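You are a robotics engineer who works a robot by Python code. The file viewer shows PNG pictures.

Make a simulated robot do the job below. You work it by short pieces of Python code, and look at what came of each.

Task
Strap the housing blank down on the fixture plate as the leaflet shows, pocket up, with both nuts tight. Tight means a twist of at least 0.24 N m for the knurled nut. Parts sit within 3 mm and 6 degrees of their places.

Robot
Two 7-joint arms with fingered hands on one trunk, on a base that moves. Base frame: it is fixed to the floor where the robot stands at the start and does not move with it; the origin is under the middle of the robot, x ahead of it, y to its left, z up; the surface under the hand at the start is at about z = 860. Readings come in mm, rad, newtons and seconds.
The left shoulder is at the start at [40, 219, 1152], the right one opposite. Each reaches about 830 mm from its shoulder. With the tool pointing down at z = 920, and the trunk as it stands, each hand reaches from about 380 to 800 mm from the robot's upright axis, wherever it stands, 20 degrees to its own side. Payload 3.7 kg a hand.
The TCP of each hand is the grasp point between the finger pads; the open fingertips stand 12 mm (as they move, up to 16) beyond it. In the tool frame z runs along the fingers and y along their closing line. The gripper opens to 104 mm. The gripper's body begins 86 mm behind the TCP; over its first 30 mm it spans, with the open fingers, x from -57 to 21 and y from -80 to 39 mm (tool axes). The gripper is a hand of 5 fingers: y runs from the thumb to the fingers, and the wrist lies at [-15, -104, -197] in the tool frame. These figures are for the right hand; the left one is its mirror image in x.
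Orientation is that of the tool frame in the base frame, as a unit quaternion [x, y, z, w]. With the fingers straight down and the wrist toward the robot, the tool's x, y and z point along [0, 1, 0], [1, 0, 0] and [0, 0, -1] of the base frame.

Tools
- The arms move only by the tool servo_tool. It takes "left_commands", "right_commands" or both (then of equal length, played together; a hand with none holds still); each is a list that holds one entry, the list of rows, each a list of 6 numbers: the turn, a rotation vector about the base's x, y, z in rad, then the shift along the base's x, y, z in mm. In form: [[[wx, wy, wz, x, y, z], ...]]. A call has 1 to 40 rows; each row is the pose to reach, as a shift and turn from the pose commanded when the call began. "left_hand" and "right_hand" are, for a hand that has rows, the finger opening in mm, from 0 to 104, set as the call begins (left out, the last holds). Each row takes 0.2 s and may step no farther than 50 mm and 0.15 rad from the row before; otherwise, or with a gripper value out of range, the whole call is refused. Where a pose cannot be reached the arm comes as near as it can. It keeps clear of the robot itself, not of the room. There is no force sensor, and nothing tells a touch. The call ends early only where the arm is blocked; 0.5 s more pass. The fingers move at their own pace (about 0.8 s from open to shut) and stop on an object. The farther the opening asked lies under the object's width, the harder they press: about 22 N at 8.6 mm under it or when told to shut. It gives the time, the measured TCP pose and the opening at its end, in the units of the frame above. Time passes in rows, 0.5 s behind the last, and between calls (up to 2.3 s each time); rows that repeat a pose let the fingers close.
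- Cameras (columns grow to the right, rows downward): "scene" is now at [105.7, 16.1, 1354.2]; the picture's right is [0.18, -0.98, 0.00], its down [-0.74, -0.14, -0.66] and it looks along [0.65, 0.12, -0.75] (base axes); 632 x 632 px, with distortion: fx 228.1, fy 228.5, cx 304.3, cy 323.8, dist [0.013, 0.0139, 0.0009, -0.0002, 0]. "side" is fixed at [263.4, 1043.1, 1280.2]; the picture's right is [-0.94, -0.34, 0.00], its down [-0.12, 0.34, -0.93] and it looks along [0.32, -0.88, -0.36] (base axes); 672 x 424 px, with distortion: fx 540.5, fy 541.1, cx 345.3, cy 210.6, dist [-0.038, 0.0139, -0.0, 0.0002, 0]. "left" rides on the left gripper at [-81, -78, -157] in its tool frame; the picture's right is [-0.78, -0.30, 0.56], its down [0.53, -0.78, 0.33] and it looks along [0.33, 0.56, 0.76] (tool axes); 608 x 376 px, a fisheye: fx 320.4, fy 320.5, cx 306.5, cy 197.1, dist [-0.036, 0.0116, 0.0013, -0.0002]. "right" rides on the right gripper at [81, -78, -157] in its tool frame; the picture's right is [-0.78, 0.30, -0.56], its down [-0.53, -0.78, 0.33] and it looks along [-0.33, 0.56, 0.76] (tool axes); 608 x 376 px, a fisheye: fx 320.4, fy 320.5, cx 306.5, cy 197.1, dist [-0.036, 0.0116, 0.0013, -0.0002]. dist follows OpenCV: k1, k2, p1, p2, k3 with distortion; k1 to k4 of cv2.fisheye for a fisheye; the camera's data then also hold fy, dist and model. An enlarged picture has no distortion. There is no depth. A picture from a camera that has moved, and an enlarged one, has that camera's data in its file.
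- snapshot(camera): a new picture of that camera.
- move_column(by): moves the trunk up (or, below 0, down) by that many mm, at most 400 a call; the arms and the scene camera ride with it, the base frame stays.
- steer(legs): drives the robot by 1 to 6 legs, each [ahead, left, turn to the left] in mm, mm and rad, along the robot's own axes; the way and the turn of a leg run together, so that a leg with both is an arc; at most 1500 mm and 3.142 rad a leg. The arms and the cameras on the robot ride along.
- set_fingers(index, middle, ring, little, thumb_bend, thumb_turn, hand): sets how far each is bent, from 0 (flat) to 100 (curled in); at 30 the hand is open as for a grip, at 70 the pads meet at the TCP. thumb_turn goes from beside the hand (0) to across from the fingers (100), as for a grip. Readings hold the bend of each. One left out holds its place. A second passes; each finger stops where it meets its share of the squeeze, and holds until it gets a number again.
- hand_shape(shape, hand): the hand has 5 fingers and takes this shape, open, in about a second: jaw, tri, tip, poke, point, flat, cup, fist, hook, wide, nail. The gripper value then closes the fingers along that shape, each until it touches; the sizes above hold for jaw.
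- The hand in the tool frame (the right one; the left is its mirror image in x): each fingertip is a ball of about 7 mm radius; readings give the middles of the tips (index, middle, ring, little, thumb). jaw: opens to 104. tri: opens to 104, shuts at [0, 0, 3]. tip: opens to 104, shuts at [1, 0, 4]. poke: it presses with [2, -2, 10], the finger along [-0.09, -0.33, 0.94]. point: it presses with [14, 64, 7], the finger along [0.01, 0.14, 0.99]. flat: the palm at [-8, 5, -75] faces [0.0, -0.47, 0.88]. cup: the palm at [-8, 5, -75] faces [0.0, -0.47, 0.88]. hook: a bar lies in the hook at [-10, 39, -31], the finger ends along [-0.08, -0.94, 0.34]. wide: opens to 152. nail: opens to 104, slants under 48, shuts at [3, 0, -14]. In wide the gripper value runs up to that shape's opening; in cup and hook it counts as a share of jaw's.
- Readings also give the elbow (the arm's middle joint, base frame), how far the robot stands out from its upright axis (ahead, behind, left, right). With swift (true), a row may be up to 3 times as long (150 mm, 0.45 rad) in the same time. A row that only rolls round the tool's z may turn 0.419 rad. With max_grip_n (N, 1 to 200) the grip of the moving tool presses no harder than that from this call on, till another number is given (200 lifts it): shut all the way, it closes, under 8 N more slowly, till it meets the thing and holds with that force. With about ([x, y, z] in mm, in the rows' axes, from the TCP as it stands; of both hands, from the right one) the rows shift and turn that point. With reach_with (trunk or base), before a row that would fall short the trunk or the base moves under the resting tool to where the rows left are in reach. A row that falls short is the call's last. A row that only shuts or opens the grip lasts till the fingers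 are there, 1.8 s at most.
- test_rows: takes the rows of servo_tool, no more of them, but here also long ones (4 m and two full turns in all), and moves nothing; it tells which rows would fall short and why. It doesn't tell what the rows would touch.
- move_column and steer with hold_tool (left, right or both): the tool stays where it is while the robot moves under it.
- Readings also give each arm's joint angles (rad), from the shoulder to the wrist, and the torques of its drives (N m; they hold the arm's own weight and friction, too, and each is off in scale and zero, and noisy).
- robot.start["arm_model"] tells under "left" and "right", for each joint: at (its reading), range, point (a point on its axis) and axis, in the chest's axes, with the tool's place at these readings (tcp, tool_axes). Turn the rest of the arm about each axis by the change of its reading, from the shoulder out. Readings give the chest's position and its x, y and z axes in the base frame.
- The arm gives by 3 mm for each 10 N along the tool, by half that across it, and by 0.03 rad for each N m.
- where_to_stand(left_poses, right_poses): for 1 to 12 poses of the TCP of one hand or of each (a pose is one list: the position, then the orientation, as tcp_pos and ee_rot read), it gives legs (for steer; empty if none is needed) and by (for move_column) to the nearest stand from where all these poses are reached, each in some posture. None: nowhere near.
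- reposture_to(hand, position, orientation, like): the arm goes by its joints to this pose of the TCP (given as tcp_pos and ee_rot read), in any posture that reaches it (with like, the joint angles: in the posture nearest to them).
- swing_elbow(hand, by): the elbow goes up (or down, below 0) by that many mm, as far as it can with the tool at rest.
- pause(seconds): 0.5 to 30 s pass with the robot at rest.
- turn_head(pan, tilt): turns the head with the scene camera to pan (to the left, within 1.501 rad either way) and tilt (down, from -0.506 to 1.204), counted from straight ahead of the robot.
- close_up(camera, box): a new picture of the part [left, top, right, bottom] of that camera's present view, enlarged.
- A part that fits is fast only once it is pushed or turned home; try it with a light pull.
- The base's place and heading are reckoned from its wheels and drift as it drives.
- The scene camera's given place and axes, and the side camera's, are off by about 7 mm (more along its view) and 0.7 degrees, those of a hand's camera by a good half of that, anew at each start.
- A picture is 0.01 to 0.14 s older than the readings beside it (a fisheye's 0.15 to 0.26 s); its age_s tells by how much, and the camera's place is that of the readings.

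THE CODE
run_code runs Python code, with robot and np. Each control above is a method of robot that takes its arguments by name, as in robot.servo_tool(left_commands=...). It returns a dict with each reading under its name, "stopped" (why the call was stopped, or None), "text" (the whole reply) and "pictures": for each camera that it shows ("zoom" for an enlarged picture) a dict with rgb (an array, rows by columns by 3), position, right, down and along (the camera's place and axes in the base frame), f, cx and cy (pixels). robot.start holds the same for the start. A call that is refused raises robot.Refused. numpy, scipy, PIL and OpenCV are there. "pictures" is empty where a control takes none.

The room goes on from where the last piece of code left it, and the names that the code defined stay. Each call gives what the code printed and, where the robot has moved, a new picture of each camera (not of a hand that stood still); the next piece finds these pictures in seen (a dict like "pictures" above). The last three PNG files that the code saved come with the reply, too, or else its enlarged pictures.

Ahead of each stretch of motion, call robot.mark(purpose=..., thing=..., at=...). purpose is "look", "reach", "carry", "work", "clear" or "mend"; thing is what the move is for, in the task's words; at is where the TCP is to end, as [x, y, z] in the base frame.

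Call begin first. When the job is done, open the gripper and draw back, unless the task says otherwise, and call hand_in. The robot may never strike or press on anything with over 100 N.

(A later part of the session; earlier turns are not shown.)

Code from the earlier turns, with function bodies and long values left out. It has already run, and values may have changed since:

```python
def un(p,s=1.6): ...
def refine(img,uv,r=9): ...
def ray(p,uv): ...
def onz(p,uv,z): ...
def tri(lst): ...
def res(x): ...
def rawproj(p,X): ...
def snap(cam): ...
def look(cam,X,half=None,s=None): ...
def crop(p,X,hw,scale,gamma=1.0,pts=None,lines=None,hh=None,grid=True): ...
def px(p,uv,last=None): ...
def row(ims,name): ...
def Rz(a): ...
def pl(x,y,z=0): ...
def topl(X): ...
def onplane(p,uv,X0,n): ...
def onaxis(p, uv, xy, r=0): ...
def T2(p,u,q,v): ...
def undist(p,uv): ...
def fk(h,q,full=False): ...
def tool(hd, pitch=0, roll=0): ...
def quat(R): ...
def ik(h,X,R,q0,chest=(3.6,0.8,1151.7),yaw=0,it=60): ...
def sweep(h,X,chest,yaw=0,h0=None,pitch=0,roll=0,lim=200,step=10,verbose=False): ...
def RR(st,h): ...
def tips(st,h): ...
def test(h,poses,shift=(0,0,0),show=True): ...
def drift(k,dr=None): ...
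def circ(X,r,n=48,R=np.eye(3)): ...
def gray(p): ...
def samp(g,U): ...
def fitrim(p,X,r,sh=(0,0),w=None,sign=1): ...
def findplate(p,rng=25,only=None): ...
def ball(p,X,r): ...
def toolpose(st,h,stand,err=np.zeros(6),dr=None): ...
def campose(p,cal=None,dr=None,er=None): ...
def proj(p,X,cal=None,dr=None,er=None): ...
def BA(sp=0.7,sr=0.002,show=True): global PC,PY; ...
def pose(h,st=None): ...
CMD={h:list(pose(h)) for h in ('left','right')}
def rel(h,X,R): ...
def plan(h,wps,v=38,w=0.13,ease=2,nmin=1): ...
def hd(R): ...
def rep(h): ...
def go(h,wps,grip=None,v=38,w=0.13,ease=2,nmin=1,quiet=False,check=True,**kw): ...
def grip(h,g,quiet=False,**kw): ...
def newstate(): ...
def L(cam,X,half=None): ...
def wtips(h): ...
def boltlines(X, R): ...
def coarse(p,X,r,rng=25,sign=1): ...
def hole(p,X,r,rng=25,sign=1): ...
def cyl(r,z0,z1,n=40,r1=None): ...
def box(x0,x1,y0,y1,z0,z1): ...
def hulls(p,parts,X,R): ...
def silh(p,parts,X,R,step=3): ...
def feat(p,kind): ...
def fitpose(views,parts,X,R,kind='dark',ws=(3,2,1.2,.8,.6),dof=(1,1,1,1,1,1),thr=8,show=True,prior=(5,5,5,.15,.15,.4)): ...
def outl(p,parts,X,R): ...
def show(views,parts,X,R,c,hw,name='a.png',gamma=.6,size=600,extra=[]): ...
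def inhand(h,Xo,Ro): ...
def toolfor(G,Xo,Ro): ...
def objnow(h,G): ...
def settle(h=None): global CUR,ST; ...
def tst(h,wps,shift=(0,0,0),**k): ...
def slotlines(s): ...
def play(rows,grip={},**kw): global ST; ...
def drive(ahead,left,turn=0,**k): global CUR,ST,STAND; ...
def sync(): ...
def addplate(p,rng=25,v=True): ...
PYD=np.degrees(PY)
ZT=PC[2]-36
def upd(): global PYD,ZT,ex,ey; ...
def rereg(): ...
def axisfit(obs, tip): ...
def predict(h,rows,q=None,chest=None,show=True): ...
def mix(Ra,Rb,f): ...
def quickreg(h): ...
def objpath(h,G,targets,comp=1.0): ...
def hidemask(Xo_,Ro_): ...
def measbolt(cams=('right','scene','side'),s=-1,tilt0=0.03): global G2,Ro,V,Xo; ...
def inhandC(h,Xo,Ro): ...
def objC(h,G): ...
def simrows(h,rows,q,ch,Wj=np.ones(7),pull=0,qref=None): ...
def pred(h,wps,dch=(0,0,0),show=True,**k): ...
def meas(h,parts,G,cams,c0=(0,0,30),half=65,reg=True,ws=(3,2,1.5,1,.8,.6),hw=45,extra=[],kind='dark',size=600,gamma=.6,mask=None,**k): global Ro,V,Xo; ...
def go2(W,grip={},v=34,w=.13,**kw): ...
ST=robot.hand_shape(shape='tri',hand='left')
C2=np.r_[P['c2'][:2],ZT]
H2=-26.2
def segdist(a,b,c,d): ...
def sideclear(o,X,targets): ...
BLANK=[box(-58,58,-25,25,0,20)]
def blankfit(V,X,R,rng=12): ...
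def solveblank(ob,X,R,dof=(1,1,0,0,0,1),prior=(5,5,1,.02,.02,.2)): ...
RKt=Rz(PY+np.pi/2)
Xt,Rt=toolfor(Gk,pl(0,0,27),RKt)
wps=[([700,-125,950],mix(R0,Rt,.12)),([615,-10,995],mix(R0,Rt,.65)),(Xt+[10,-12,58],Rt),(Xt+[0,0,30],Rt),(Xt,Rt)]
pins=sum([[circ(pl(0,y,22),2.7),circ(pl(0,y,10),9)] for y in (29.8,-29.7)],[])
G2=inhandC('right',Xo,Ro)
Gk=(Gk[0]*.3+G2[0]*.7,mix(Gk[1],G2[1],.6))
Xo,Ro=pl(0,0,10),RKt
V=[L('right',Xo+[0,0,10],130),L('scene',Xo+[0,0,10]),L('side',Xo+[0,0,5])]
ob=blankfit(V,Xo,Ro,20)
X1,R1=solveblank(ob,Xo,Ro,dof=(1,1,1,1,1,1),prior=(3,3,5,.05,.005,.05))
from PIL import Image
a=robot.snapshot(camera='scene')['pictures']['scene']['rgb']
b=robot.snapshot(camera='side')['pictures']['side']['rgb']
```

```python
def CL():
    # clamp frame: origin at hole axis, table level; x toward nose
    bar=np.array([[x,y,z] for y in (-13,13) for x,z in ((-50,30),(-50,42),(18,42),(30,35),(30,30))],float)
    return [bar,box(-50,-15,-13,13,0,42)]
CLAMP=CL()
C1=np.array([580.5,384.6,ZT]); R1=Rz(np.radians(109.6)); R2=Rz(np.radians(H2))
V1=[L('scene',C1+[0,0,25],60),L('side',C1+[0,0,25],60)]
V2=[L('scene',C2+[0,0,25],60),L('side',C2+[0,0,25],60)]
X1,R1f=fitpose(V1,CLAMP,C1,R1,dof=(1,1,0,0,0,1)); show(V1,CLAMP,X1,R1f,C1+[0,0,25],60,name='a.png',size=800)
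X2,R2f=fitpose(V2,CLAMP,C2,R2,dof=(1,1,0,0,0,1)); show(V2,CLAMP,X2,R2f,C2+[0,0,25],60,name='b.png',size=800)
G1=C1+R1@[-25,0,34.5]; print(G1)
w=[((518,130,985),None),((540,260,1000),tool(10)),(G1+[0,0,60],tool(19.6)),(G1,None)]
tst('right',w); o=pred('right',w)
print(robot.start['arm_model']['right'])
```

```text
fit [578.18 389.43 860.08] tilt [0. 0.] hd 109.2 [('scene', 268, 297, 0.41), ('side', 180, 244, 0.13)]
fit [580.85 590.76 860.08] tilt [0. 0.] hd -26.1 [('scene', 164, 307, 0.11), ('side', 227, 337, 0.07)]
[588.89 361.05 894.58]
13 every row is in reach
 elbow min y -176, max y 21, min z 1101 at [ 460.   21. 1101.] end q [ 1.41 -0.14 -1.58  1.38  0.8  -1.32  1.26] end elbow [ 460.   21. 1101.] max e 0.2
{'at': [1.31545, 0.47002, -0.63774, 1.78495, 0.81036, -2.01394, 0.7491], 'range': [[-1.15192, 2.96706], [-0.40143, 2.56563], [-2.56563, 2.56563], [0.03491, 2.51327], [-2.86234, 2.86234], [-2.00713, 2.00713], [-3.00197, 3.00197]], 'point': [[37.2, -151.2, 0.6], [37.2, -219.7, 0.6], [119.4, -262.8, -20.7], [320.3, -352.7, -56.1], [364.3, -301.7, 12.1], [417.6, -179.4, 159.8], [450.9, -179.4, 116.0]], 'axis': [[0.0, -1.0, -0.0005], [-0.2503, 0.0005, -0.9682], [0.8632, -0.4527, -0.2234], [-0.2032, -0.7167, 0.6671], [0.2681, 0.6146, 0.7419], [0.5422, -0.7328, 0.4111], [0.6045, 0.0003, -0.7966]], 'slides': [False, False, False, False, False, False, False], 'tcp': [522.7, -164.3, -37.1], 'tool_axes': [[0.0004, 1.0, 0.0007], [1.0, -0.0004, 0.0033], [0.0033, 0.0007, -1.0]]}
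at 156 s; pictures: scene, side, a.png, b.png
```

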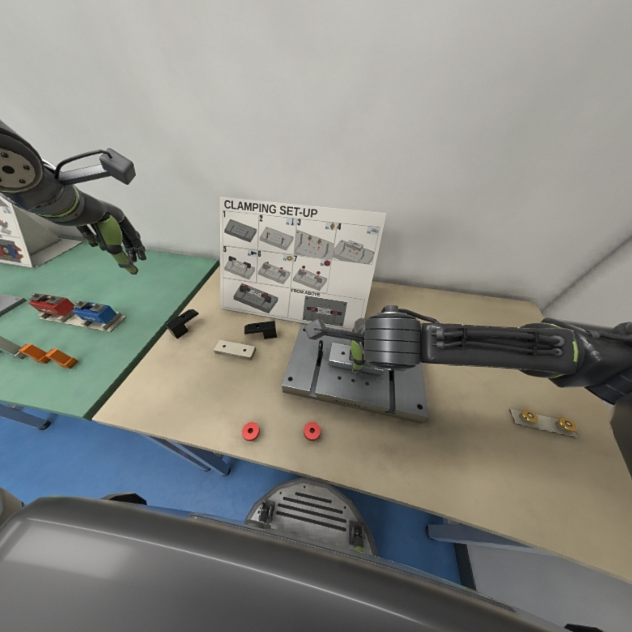

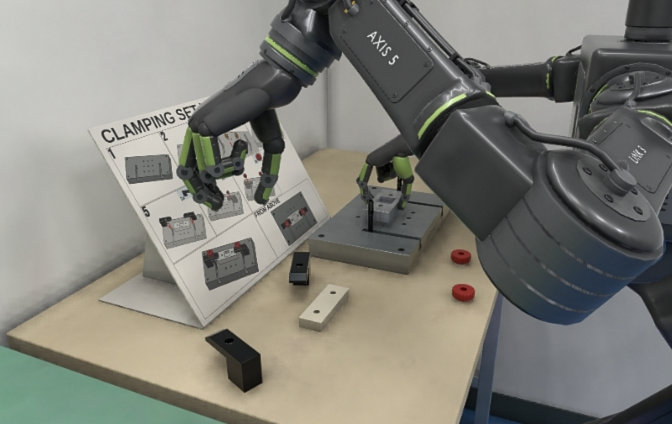

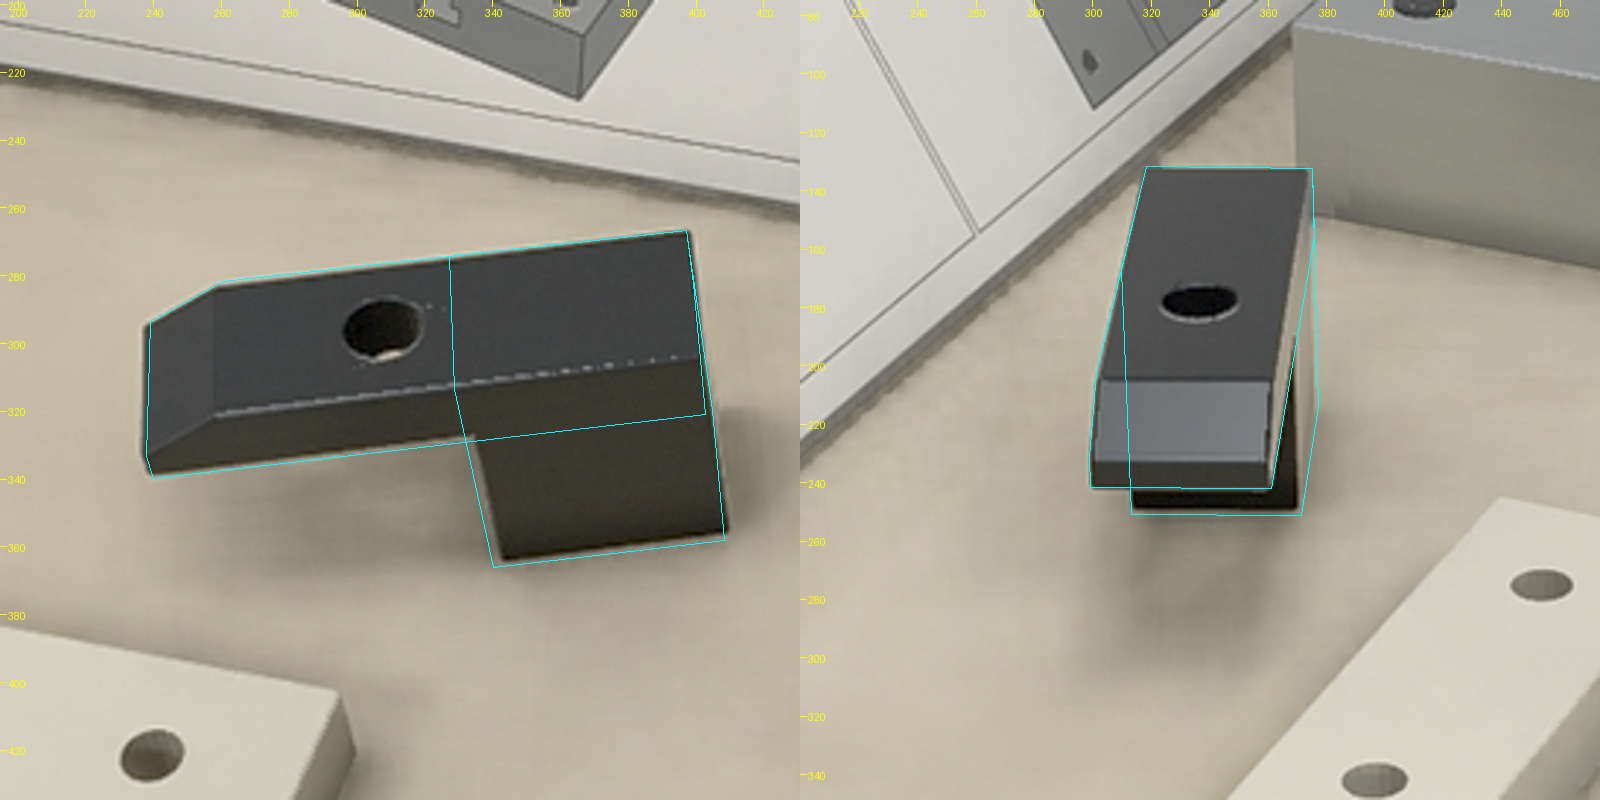

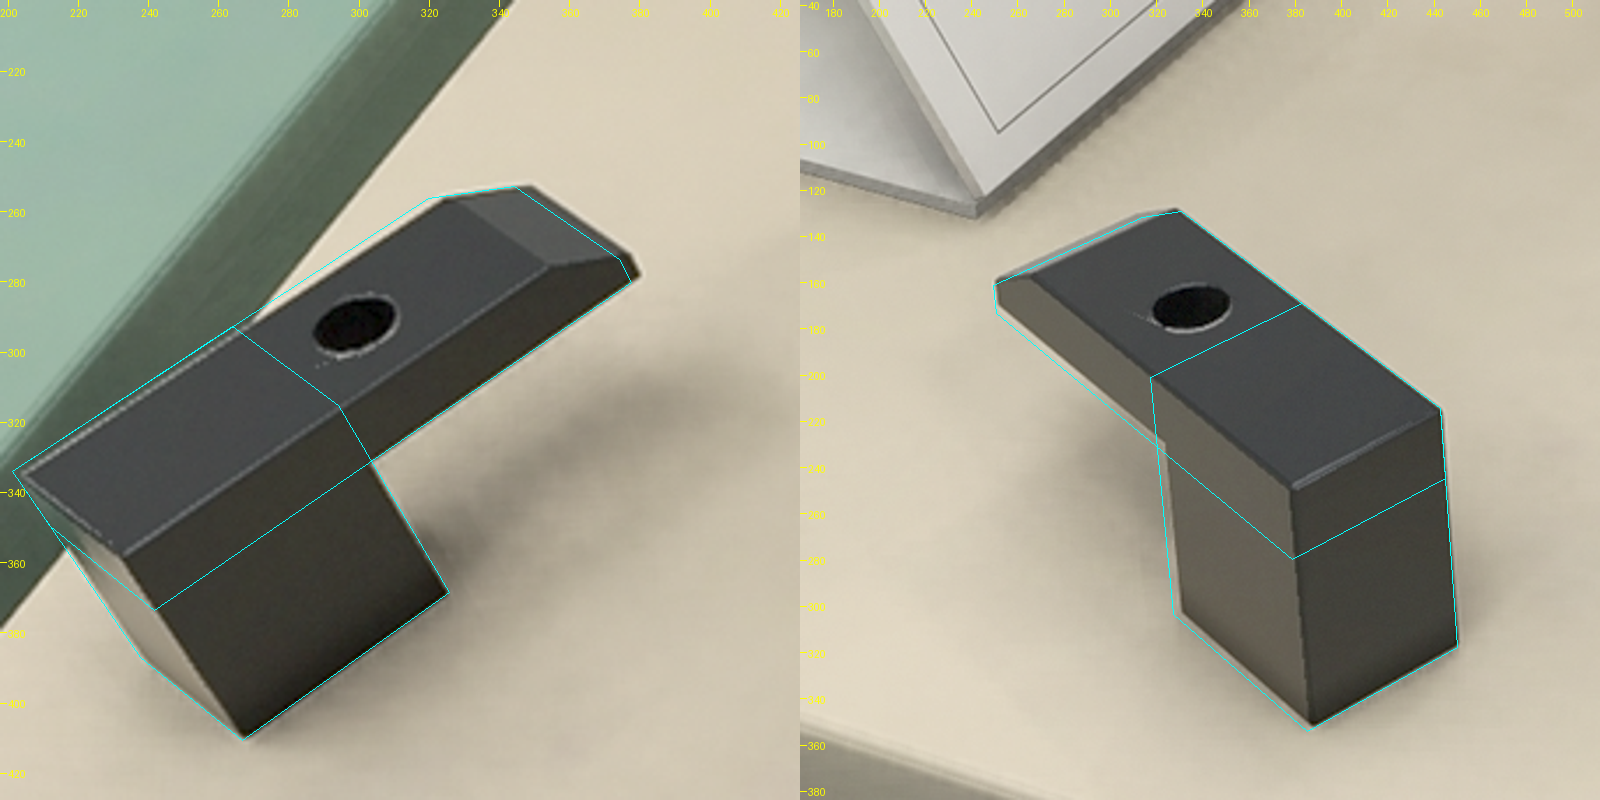

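```python
HC=[]
for Vv,C in ((V1,C1),(V2,C2)):
    us=[hole(p,C+[0,0,42],5.5,12) for p in Vv]; print([(u[0],round(u[1],2),round(u[2]),round(u[3],2)) for u in us])
    X=tri([(p,u[0]) for p,u in zip(Vv,us)]); print(X); HC.append(X)
def CL(nose=35,ch=10,nz=35,h0=11,h1=45,w=12.5,H=42,zb=30):
    bar=np.array([[x,y,z] for y in (-w,w) for x,z in ((-h1,zb),(-h1,H),(nose-ch,H),(nose,nz),(nose,zb))],float)
    return [bar,box(-h1,-h0,-w,w,0,H)]
CLAMP=CL()
for Vv,X,R,n in ((V1,HC[0],R1f,'a.png'),(V2,HC[1],R2f,'b.png')):
    X=X-[0,0,42]
    show(Vv,CLAMP,X,R,X+[0,0,25],55,name=n,size=850,extra=[circ(X+[0,0,42],5.5)])
```

```text
[(array([307.03, 295.28]), np.float64(0.14), 16, np.float64(-0.11)), (array([336.25, 177.71]), np.float64(0.19), 20, np.float64(-0.17))]
[580.15 385.04 902.18]
[(array([298.65, 291.97]), np.float64(0.15), 22, np.float64(-0.11)), (array([334.67, 170.41]), np.float64(0.23), 18, np.float64(-0.1))]
[576.92 591.94 901.98]
at 156 s; pictures: a.png, b.png
```

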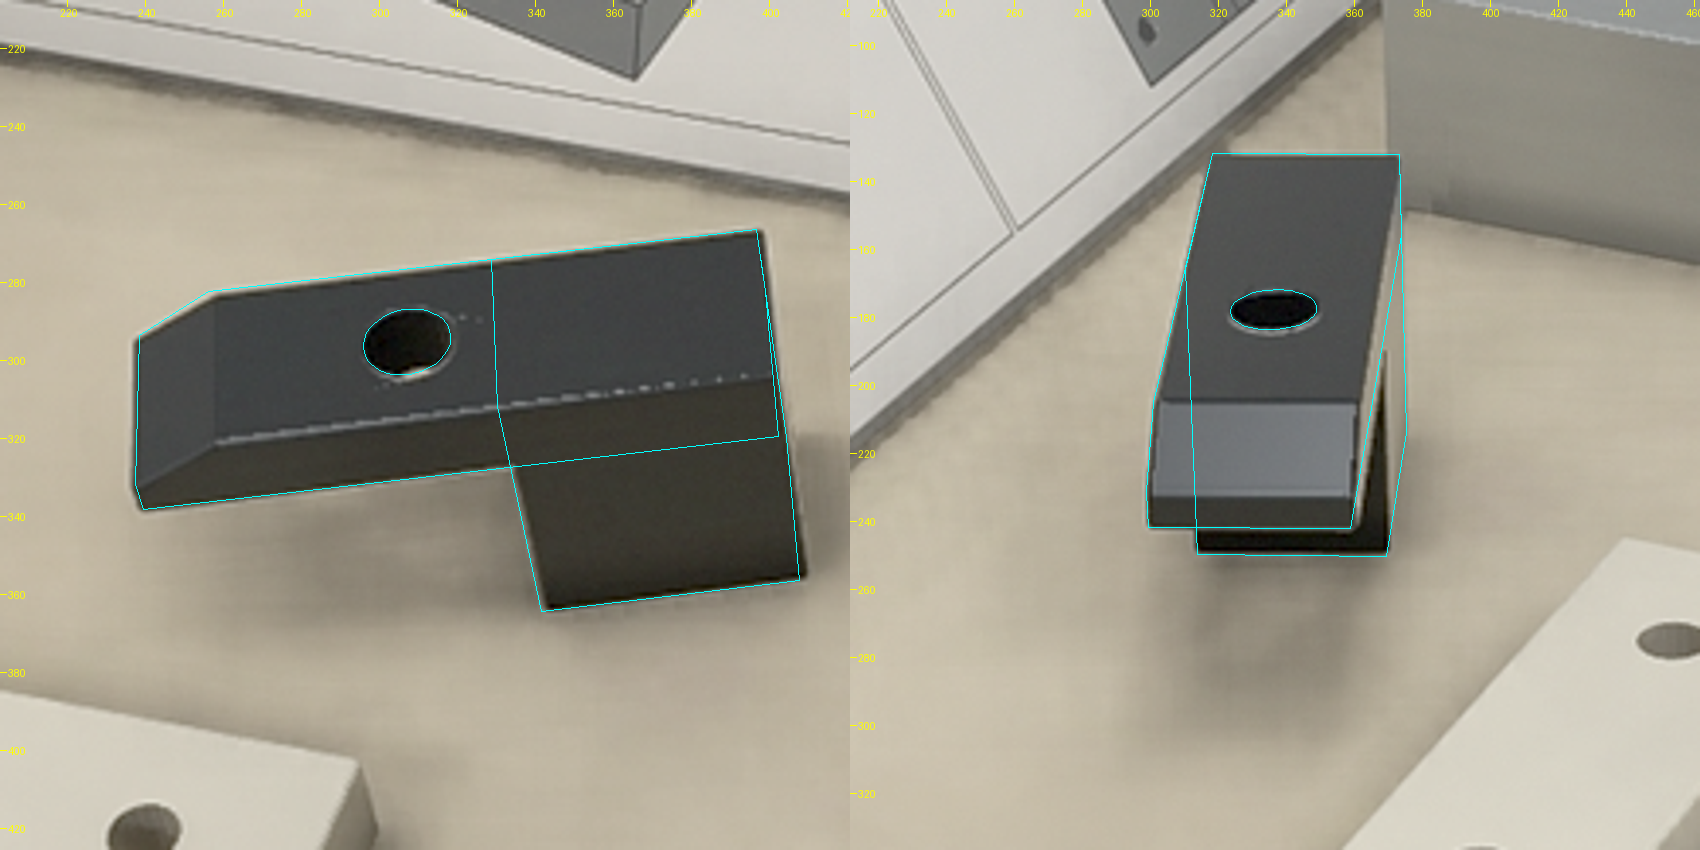

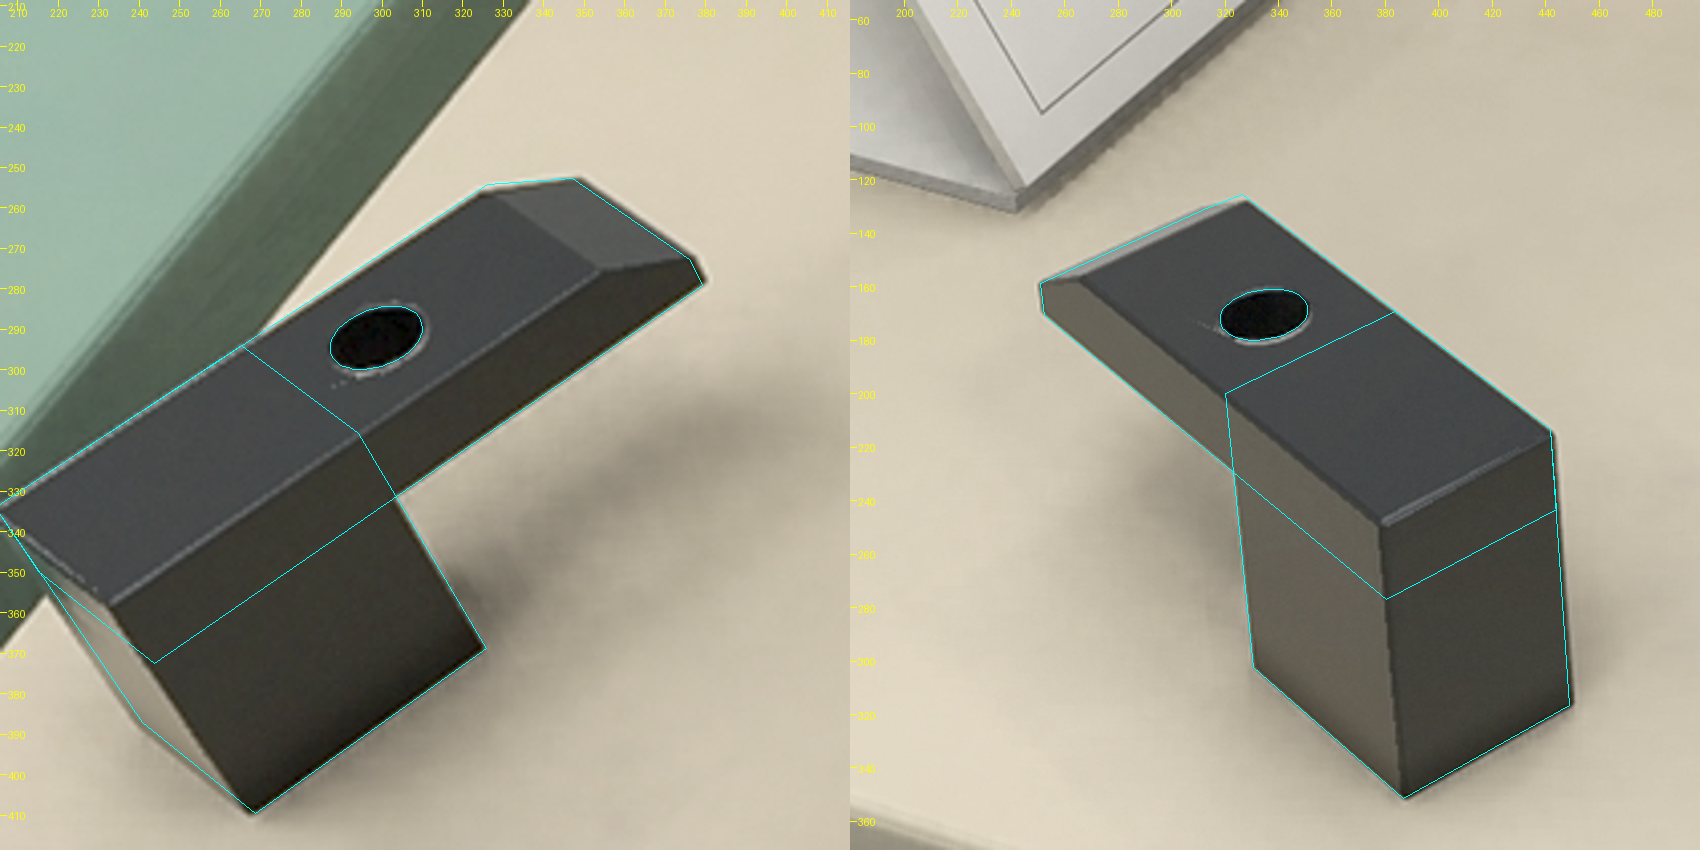

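```python
CLAMP=CL(35.3,11,35,11,45.4,12.5)
X1,R1f=fitpose(V1,CLAMP,HC[0]-[0,0,42],R1f,dof=(1,1,0,0,0,1)); X2,R2f=fitpose(V2,CLAMP,HC[1]-[0,0,42],R2f,dof=(1,1,0,0,0,1))
C1=np.r_[HC[0][:2],ZT]; C2=np.r_[HC[1][:2],ZT]; R1=Rz(np.radians(109.3)); R2=Rz(np.radians(-26.1))
G1=C1+R1@[-22,0,36]; print(G1, ST['right_fingertips'])
robot.mark(purpose='clear',thing='housing blank',at=[518,130,920])
grip('right',66,quiet=True)
robot.mark(purpose='reach',thing='clamp',at=G1.tolist())
go('right',[((518.2,130.3,950),None),((522,150,990),tool(0)),((560,280,990),tool(13)),(G1+[0,0,50],tool(19.3)),(G1,None)])
settle()
V=[L('right',C1+[0,0,25],70),L('scene',C1+[0,0,25],70),L('side',C1+[0,0,25],70)]
show(V,CLAMP,C1,R1,C1+R1@[-10,0,30],60)
Xo,Ro=fitpose(V[:1],CLAMP,C1,R1,dof=(1,1,0,0,0,1)); print(inhandC('right',Xo,Ro))
```

```text
fit [580.2  384.85 860.18] tilt [0. 0.] hd 109.4 [('scene', 297, 297, 0.22), ('side', 194, 238, 0.26)]
fit [576.69 592.17 859.98] tilt [0. 0.] hd -25.9 [('scene', 283, 307, 0.2), ('side', 333, 335, 0.09)]
[587.42 364.28 896.08] [[9.0, 29.4, 4.2], [-9.4, 28.8, 3.7], [-25.0, -5.3, -65.7], [-37.4, -4.8, -70.2], [0.0, -31.6, 2.7]]
right t 160.8 tcp [584.9  363.39 896.5 ] err [-2.51 -0.89  0.42] rot err deg [ 0.09 -0.07 -0.22] hd 19.1 gap 64.7 
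   q [1.443, -0.136, -1.609, 1.403, 0.826, -1.325, 1.306] elbow [462.7, 24.8, 1108.5] chestz 1149.0 
   tips [[8.4, 40.1, 3.6], [-9.4, 40.5, 3.6], [-24.8, -6.6, -55.1], [-35.5, -9.1, -61.7], [-0.1, -41.1, 2.8]] tau [13.29, -0.8, 4.23, 1.69, -1.19, -0.16, 0.24]
fit [580.51 385.14 860.08] tilt [0. 0.] hd 109.6 [('right', 304, 349, 0.1)]
(array([21.98,  0.37, 36.  ]), array([[ 1.  , -0.01,  0.  ],
       [-0.01, -1.  ,  0.  ],
       [ 0.  ,  0.  , -1.  ]]))
at 161 s; pictures: scene, right, side, a.png
```

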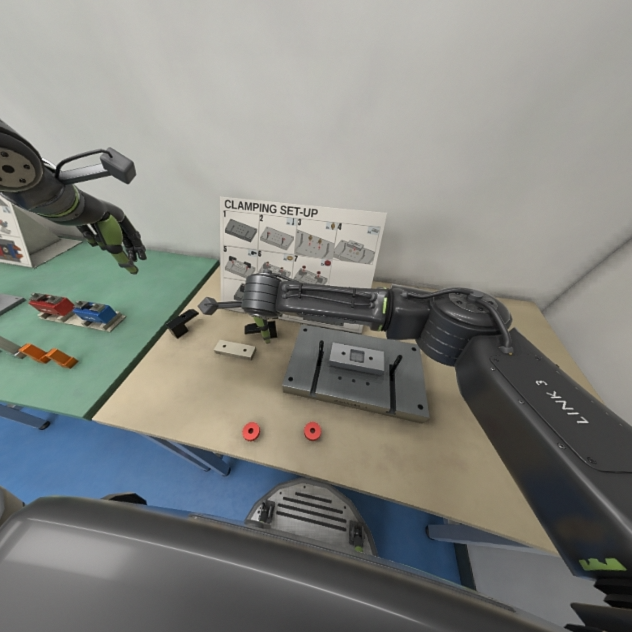

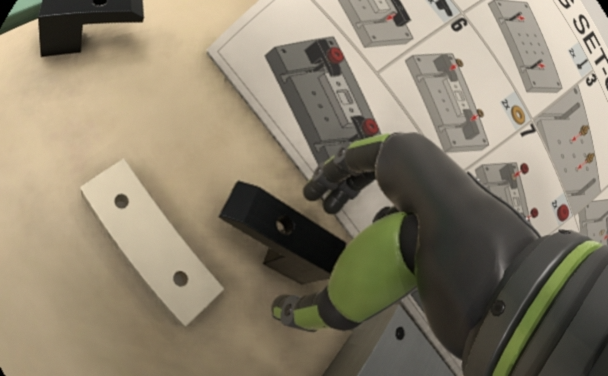

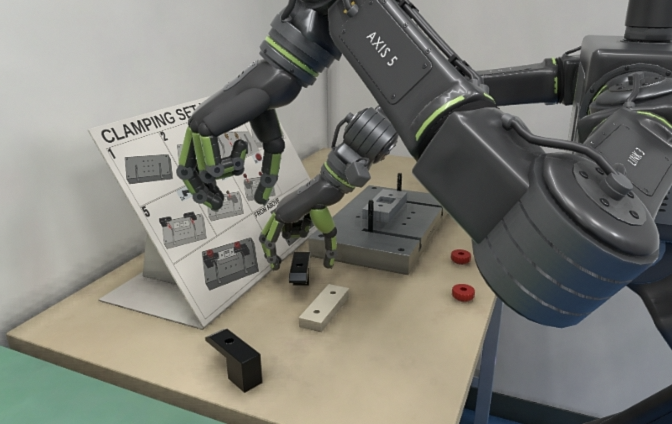

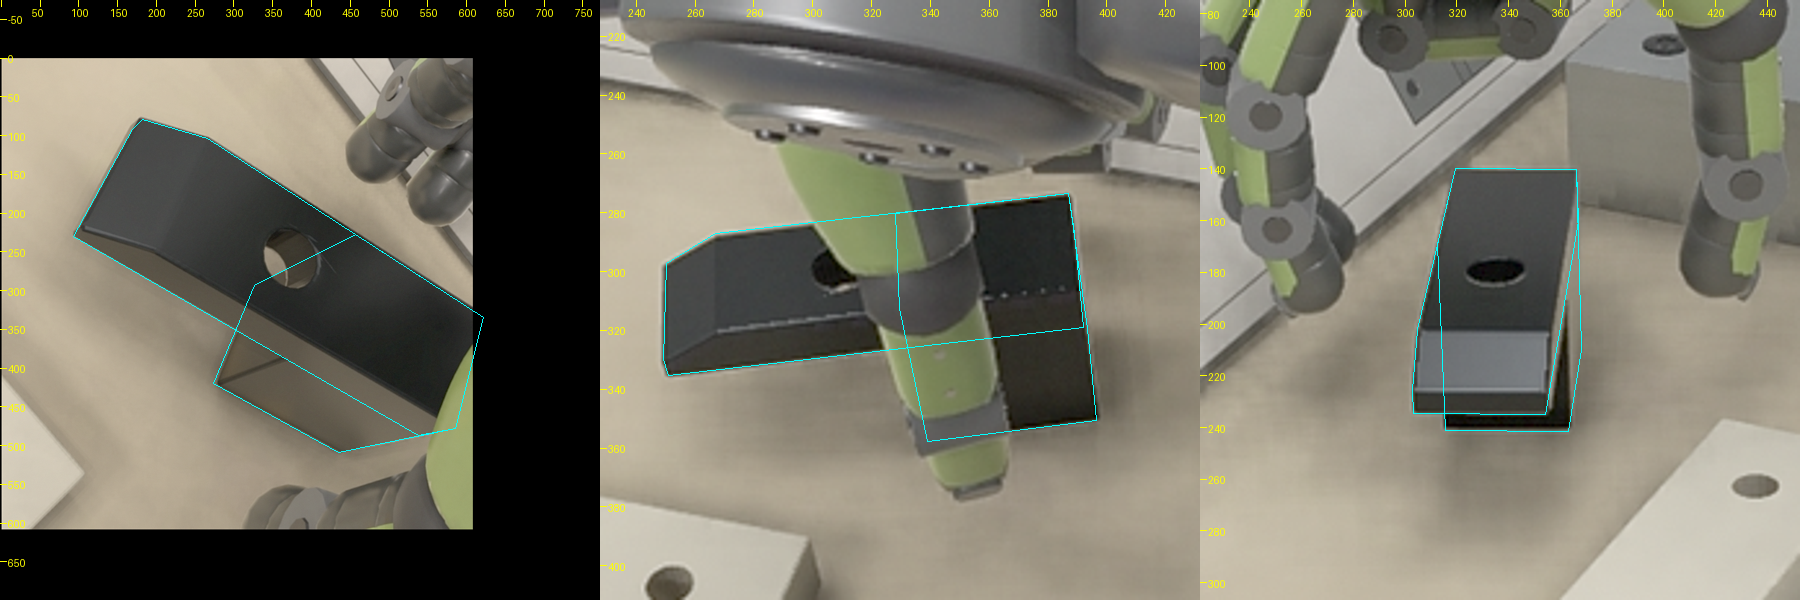

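```python
grip('right',0,max_grip_n=18)
settle(); rep('right')
V=[L('right',C1+R1@[0,0,25],85),L('scene',C1+[0,0,25],70),L('side',C1+[0,0,25],70)]
Xo,Ro=fitpose(V,CLAMP,C1,R1); GC=inhandC('right',Xo,Ro); print(GC)
show(V,CLAMP,Xo,Ro,C1+R1@[-10,0,30],60)
```

```text
right t 164.6 tcp [586.2  364.09 895.3 ] err [-1.21 -0.19 -0.78] rot err deg [ 0.09 -0.07 -0.29] hd 19.0 gap 22.6 
   q [1.442, -0.136, -1.609, 1.398, 0.826, -1.321, 1.304] elbow [462.7, 24.8, 1108.5] chestz 1149.0 
   tips [[7.8, 18.7, 3.2], [-8.6, 19.2, 3.2], [-24.6, -5.0, -65.1], [-35.9, -6.0, -70.4], [0.3, -17.1, 3.1]] tau [14.96, -0.92, 4.7, 1.31, -1.35, 0.12, 0.18]
right t 165.1 tcp [586.1  364.19 895.3 ] err [-1.31 -0.09 -0.78] rot err deg [ 0.09 -0.07 -0.22] hd 19.1 gap 22.6 
   q [1.443, -0.138, -1.609, 1.398, 0.826, -1.321, 1.304] elbow [462.7, 24.8, 1108.5] chestz 1149.0 
   tips [[7.8, 18.7, 3.2], [-8.6, 19.2, 3.2], [-25.4, -5.0, -66.9], [-36.8, -6.7, -70.6], [0.3, -17.1, 3.1]] tau [14.72, -1.31, 4.72, 1.6, -1.39, 0.1, 0.26]
fit [581.7  385.11 860.32] tilt [0.58 0.06] hd 107.3 [('right', 201, 396, 0.07), ('scene', 214, 253, 0.36), ('side', 150, 209, 0.22)]
(array([21.55,  1.49, 35.76]), array([[ 1.  ,  0.04, -0.  ],
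       [ 0.04, -1.  ,  0.01],
       [-0.  , -0.01, -1.  ]]))
at 165 s; pictures: scene, right, side, a.png
```

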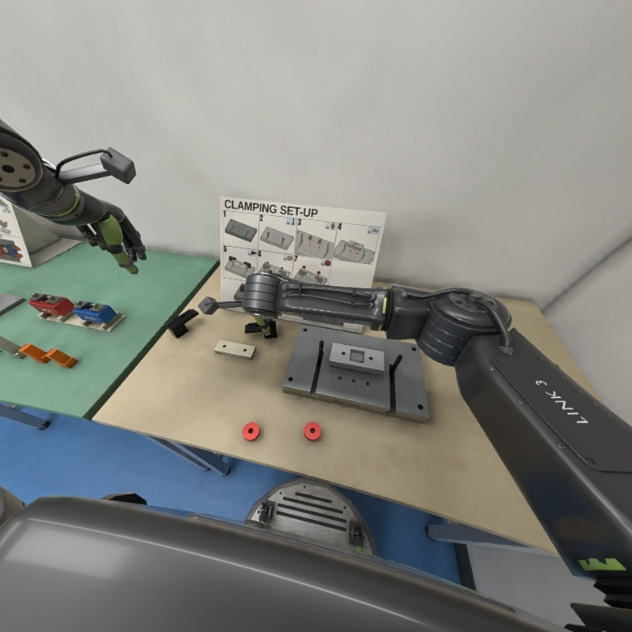

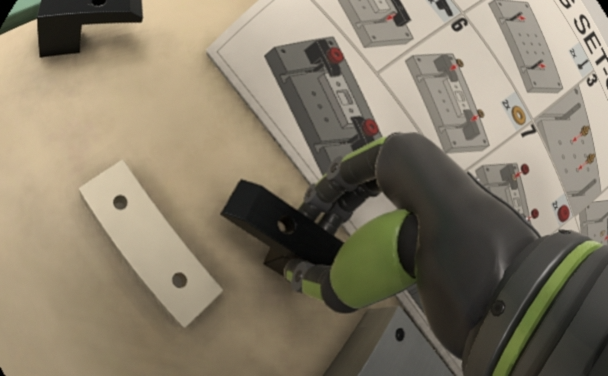

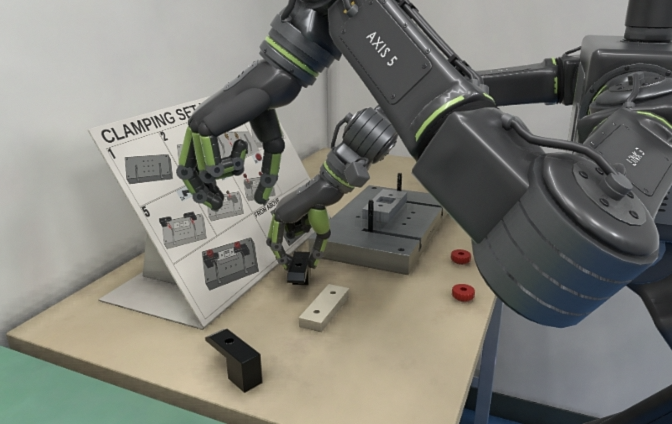

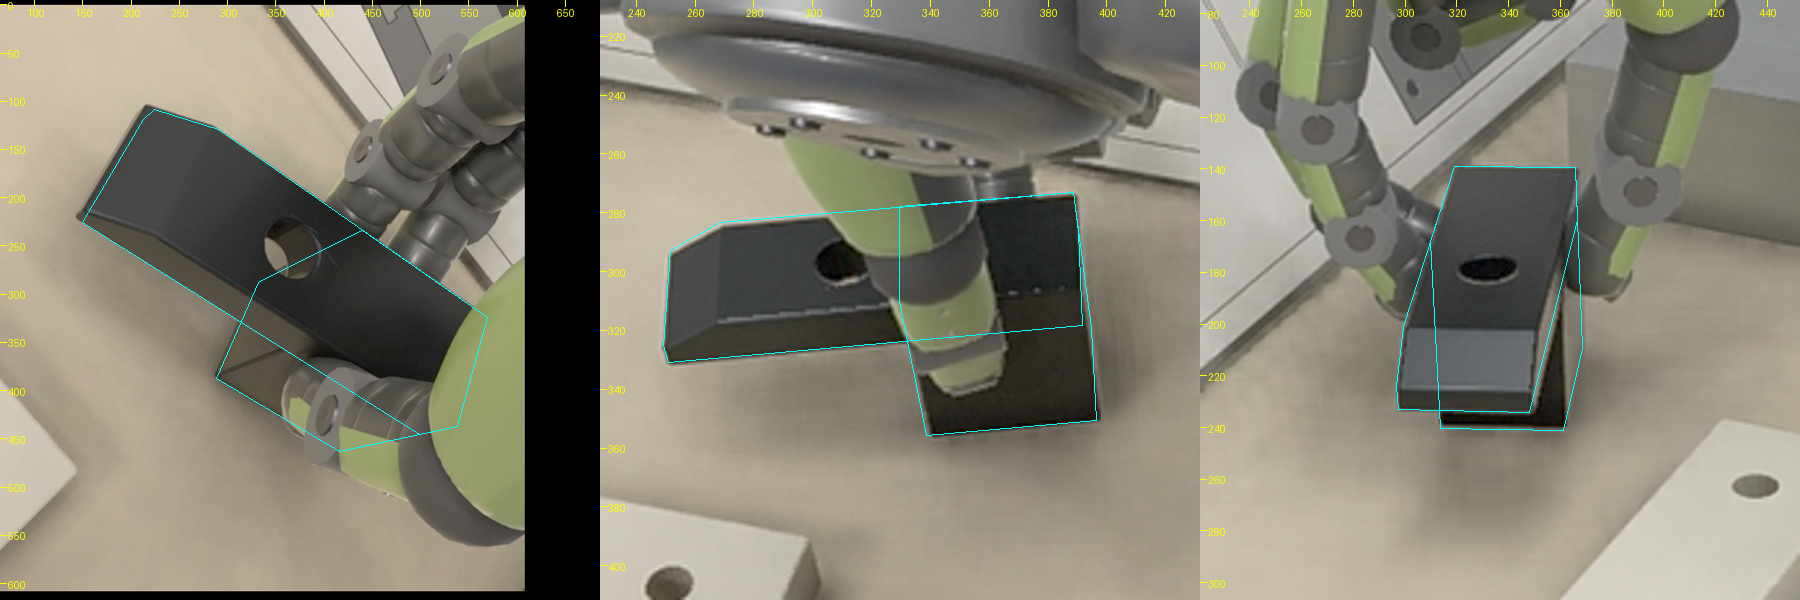

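```python
RC=Rz(np.radians(PYD+90)); BR=np.array([0.6,-82.7]); BL=np.array([0.9,82.3])
Xt,Rt=toolfor(GC,pl(*BR,66),RC); print(Xt,hd(Rt))
w=[(CMD['right'][0]+[0,0,35],None),((575,310,985),mix(CMD['right'][1],Rt,.2)),((550,200,1010),mix(CMD['right'][1],Rt,.55)),(Xt+[6,45,10],Rt),(Xt,Rt)]
o=pred('right',w)
robot.mark(purpose='carry',thing='clamp',at=toolfor(GC,pl(*BR,0),RC)[0].tolist())
go('right',w,v=34)
settle()
GC=meas('right',CLAMP,GC,['right','scene','side'],c0=(0,0,10),half=95,hw=65,extra=[circ(pl(*BR,57.5),3.85)])
```

```text
[512.68  26.54 997.88] -0.3361251148719938
 elbow min y -275, max y 24, min z 1115 at [ 463.   24. 1115.] end q [ 1.56  0.89 -1.37  2.39  1.05 -1.64  1.44] end elbow [ 368. -275. 1152.] max e 0.3
right t 168.6 tcp [512.93  24.84 999.4 ] err [ 0.25 -1.69  1.52] rot err deg [-0.03 -0.08  0.13] hd -0.2 gap 21.9 
   q [1.635, 0.901, -1.44, 2.395, 1.073, -1.611, 1.466] elbow [370.3, -275.2, 1165.8] chestz 1149.6 
   tips [[7.8, 18.7, 3.2], [-8.6, 19.2, 3.2], [-25.4, -5.0, -66.9], [-37.1, -4.9, -71.4], [0.3, -17.1, 3.1]] tau [12.11, -0.86, 4.1, 0.16, -1.75, -0.12, 0.23]
 reg right 8 [ 0.65  0.53 -1.64] [ 0.05 -0.02 -0.  ] rms 0.6
 reg scene 6 [0.03 0.01 0.  ] [ 0. -0.  0.] rms 0.0
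fit [514.79  45.1  962.35] tilt [-0.31  2.68] hd 88.5 [('right', 263, 401, 0.07), ('scene', 318, 423, 0.11), ('side', 175, 275, 0.15)]
in plate [  0.86 -85.58  66.26] slip [-2.89  0.16 -0.25] [-0.31 -2.68 -0.86]
at 169 s; pictures: scene, right, side, a.png
```

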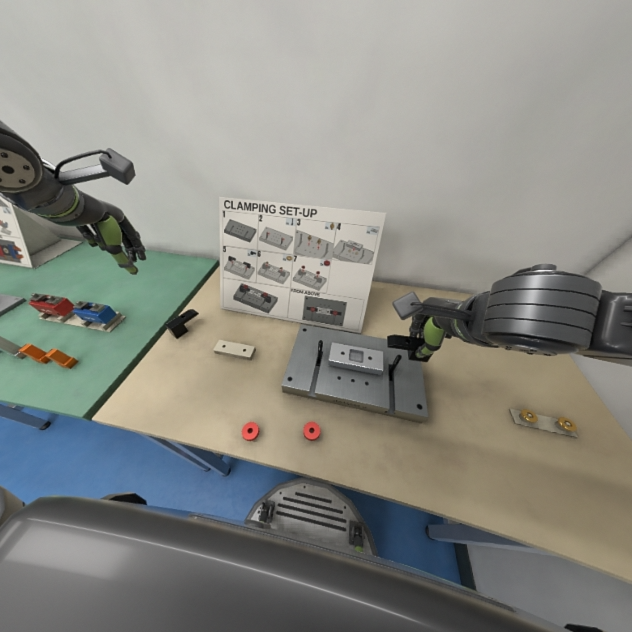

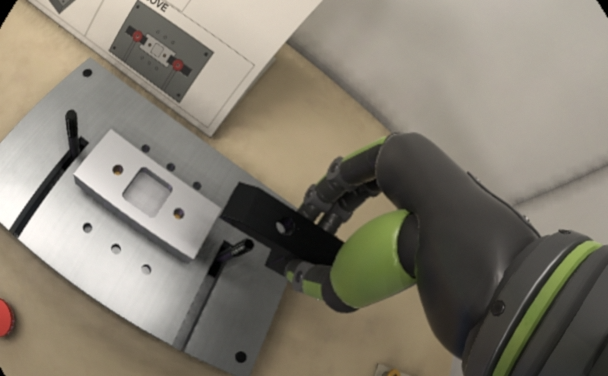

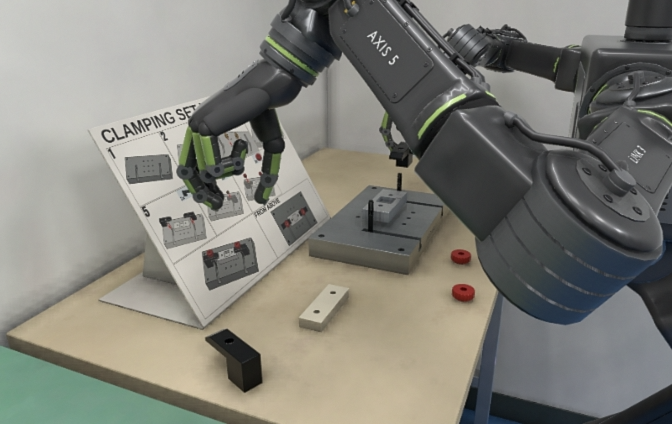

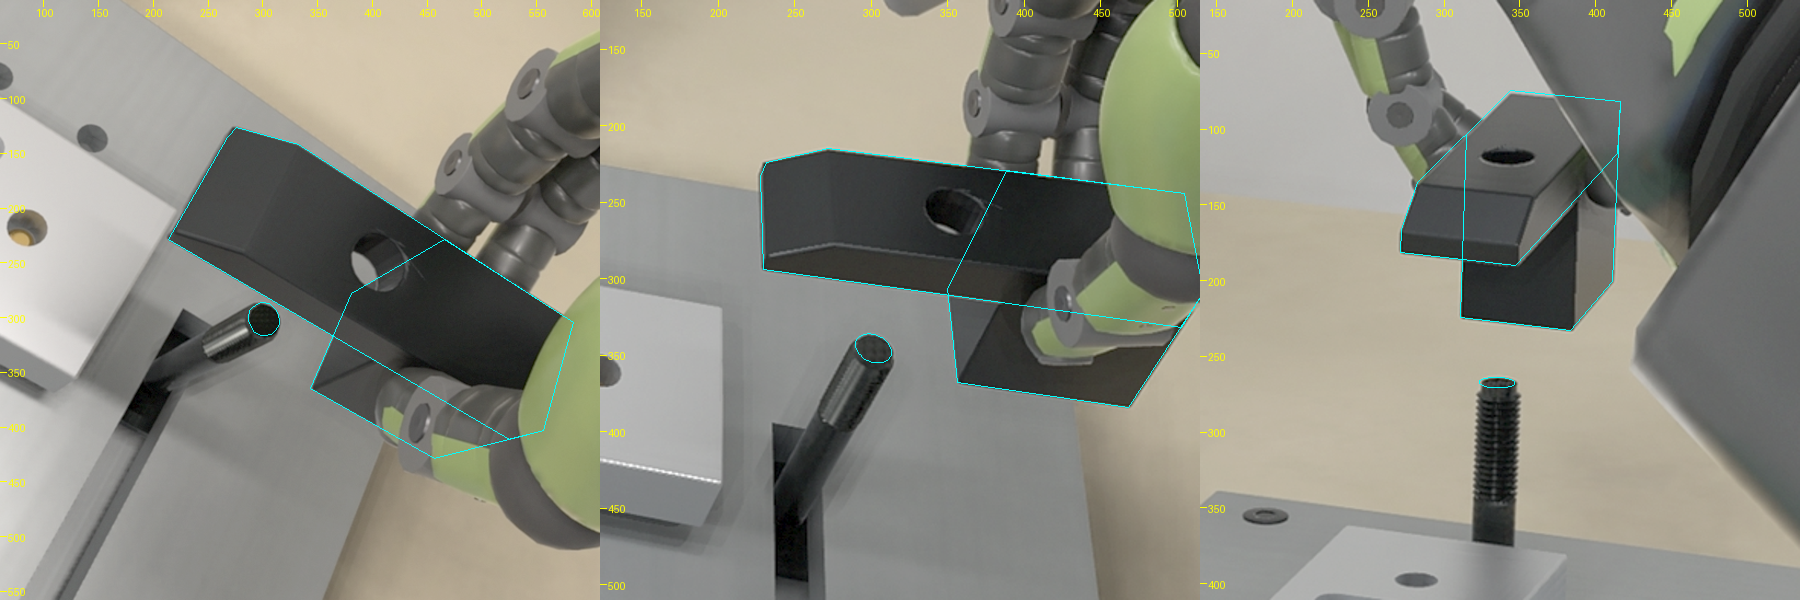

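```python
Xt,Rt=toolfor(GC,pl(*BR,31.5),RC); print(Xt,hd(Rt))
go('right',[(Xt+[0,0,18],Rt),(Xt,Rt)],v=12)
settle()
GC=meas('right',CLAMP,GC,['right','scene','side'],c0=(0,0,20),half=90,hw=60,extra=[circ(pl(*BR,57.5),3.85)])
print('hole bottom',topl(Xo+Ro@[0,0,30]))
```

```text
[512.45  27.81 962.22] -1.1860900716782123
right t 170.6 tcp [513.14  27.54 963.5 ] err [ 0.69 -0.27  1.28] rot err deg [ 0.04 -0.06 -0.16] hd -1.3 gap 21.9 
   q [1.529, 0.929, -1.484, 2.412, 0.946, -1.539, 1.517] elbow [361.5, -281.7, 1143.5] chestz 1149.6 
   tips [[7.8, 18.7, 3.2], [-8.6, 19.2, 3.2], [-25.4, -5.0, -66.9], [-37.1, -4.9, -71.4], [0.3, -17.1, 3.1]] tau [11.6, 0.5, 4.33, 1.14, -1.65, -0.03, 0.18]
 reg right 6 [ 0.29  0.35 -0.49] [-0.03  0.08 -0.02] rms 0.5
 reg scene 6 [0.03 0.   0.01] [ 0. -0.  0.] rms 0.0
fit [515.32  48.44 926.13] tilt [ 0.17 -0.19] hd 87.6 [('right', 246, 401, 0.07), ('scene', 304, 417, 0.1), ('side', 206, 276, 0.09)]
in plate [  1.25 -82.23  30.04] slip [0.39 0.65 1.48] [0.17 0.19 0.06]
hole bottom [  1.34 -82.32  60.04]
at 171 s; pictures: scene, right, side, a.png
```

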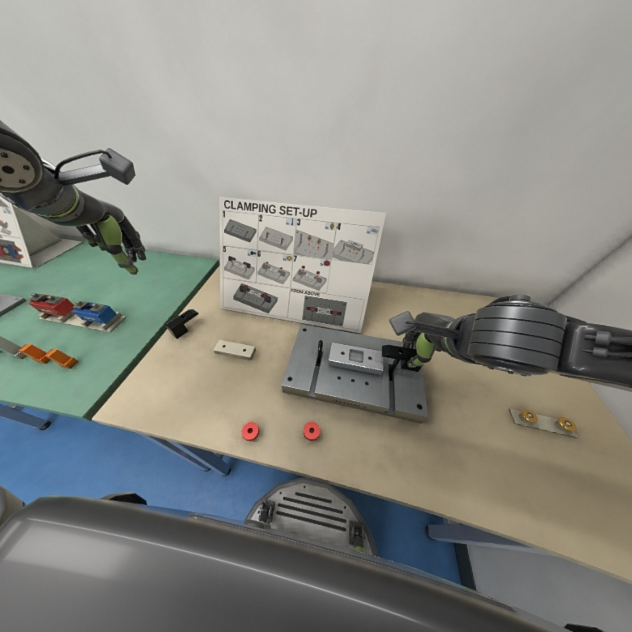

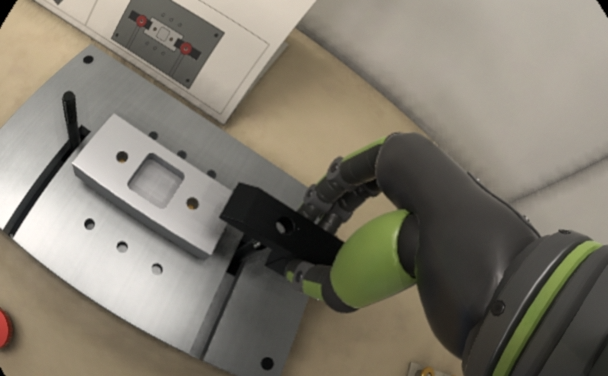

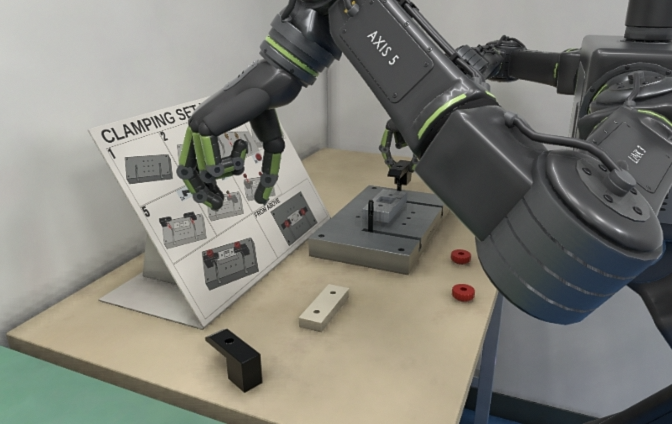

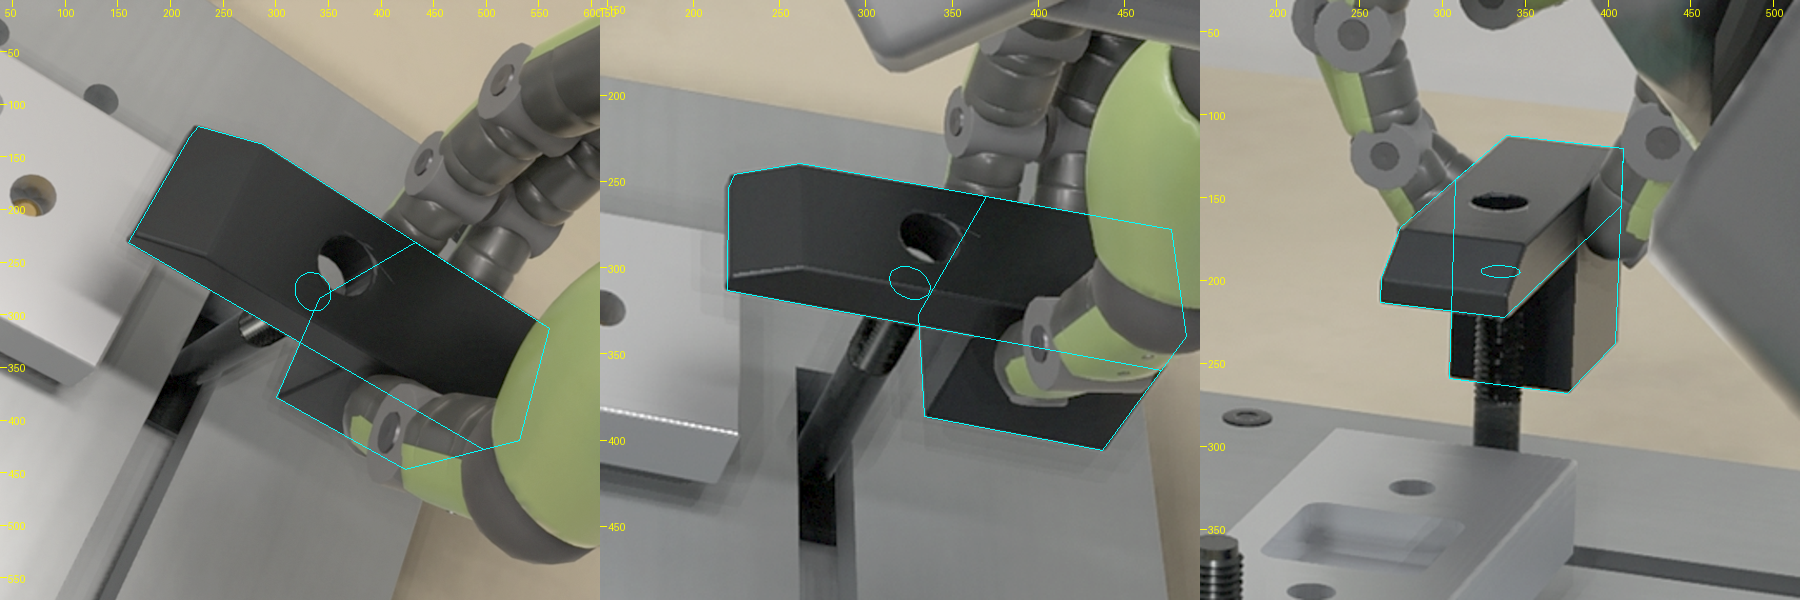

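```python
Xt,Rt=toolfor(GC,pl(0.7,-82.6,19),RC); 
go('right',[(Xt+[0,0,9],Rt),(Xt,Rt)],v=5,ease=1)
settle()
GC=meas('right',CLAMP,GC,['right','scene','side'],c0=(0,0,20),half=90,hw=60,extra=[circ(pl(*BR,57.5),3.85)])
print('hole bottom',topl(Xo+Ro@[0,0,30]))
```

```text
right t 172.3 tcp [511.84  27.54 951.6 ] err [ 0.04 -0.03  0.37] rot err deg [ 0.23  0.11 -0.22] hd -1.3 gap 21.7 
   q [1.501, 0.93, -1.501, 2.414, 0.906, -1.527, 1.524] elbow [365.1, -284.2, 1138.6] chestz 1149.6 
   tips [[7.8, 18.7, 3.2], [-9.1, 18.6, 4.4], [-25.4, -5.0, -66.9], [-37.1, -4.9, -71.4], [-2.0, -16.6, 2.6]] tau [11.3, 0.41, 4.15, 0.83, -1.8, 0.12, 0.18]
 reg right 5 [ 0.49  0.42 -1.61] [ 0.03 -0.03  0.08] rms 0.7
 reg scene 6 [ 0.03 -0.    0.  ] [ 0. -0.  0.] rms 0.0
fit [513.54  48.   915.6 ] tilt [ 0.76 -1.06] hd 90.8 [('right', 228, 395, 0.11), ('scene', 292, 412, 0.1), ('side', 188, 268, 0.07)]
in plate [ -0.52 -82.74  19.52] slip [-0.09 -1.21 -0.53] [ 0.88  1.09 -3.13]
hole bottom [ -0.09 -83.27  49.51]
at 173 s; pictures: scene, right, side, a.png
```

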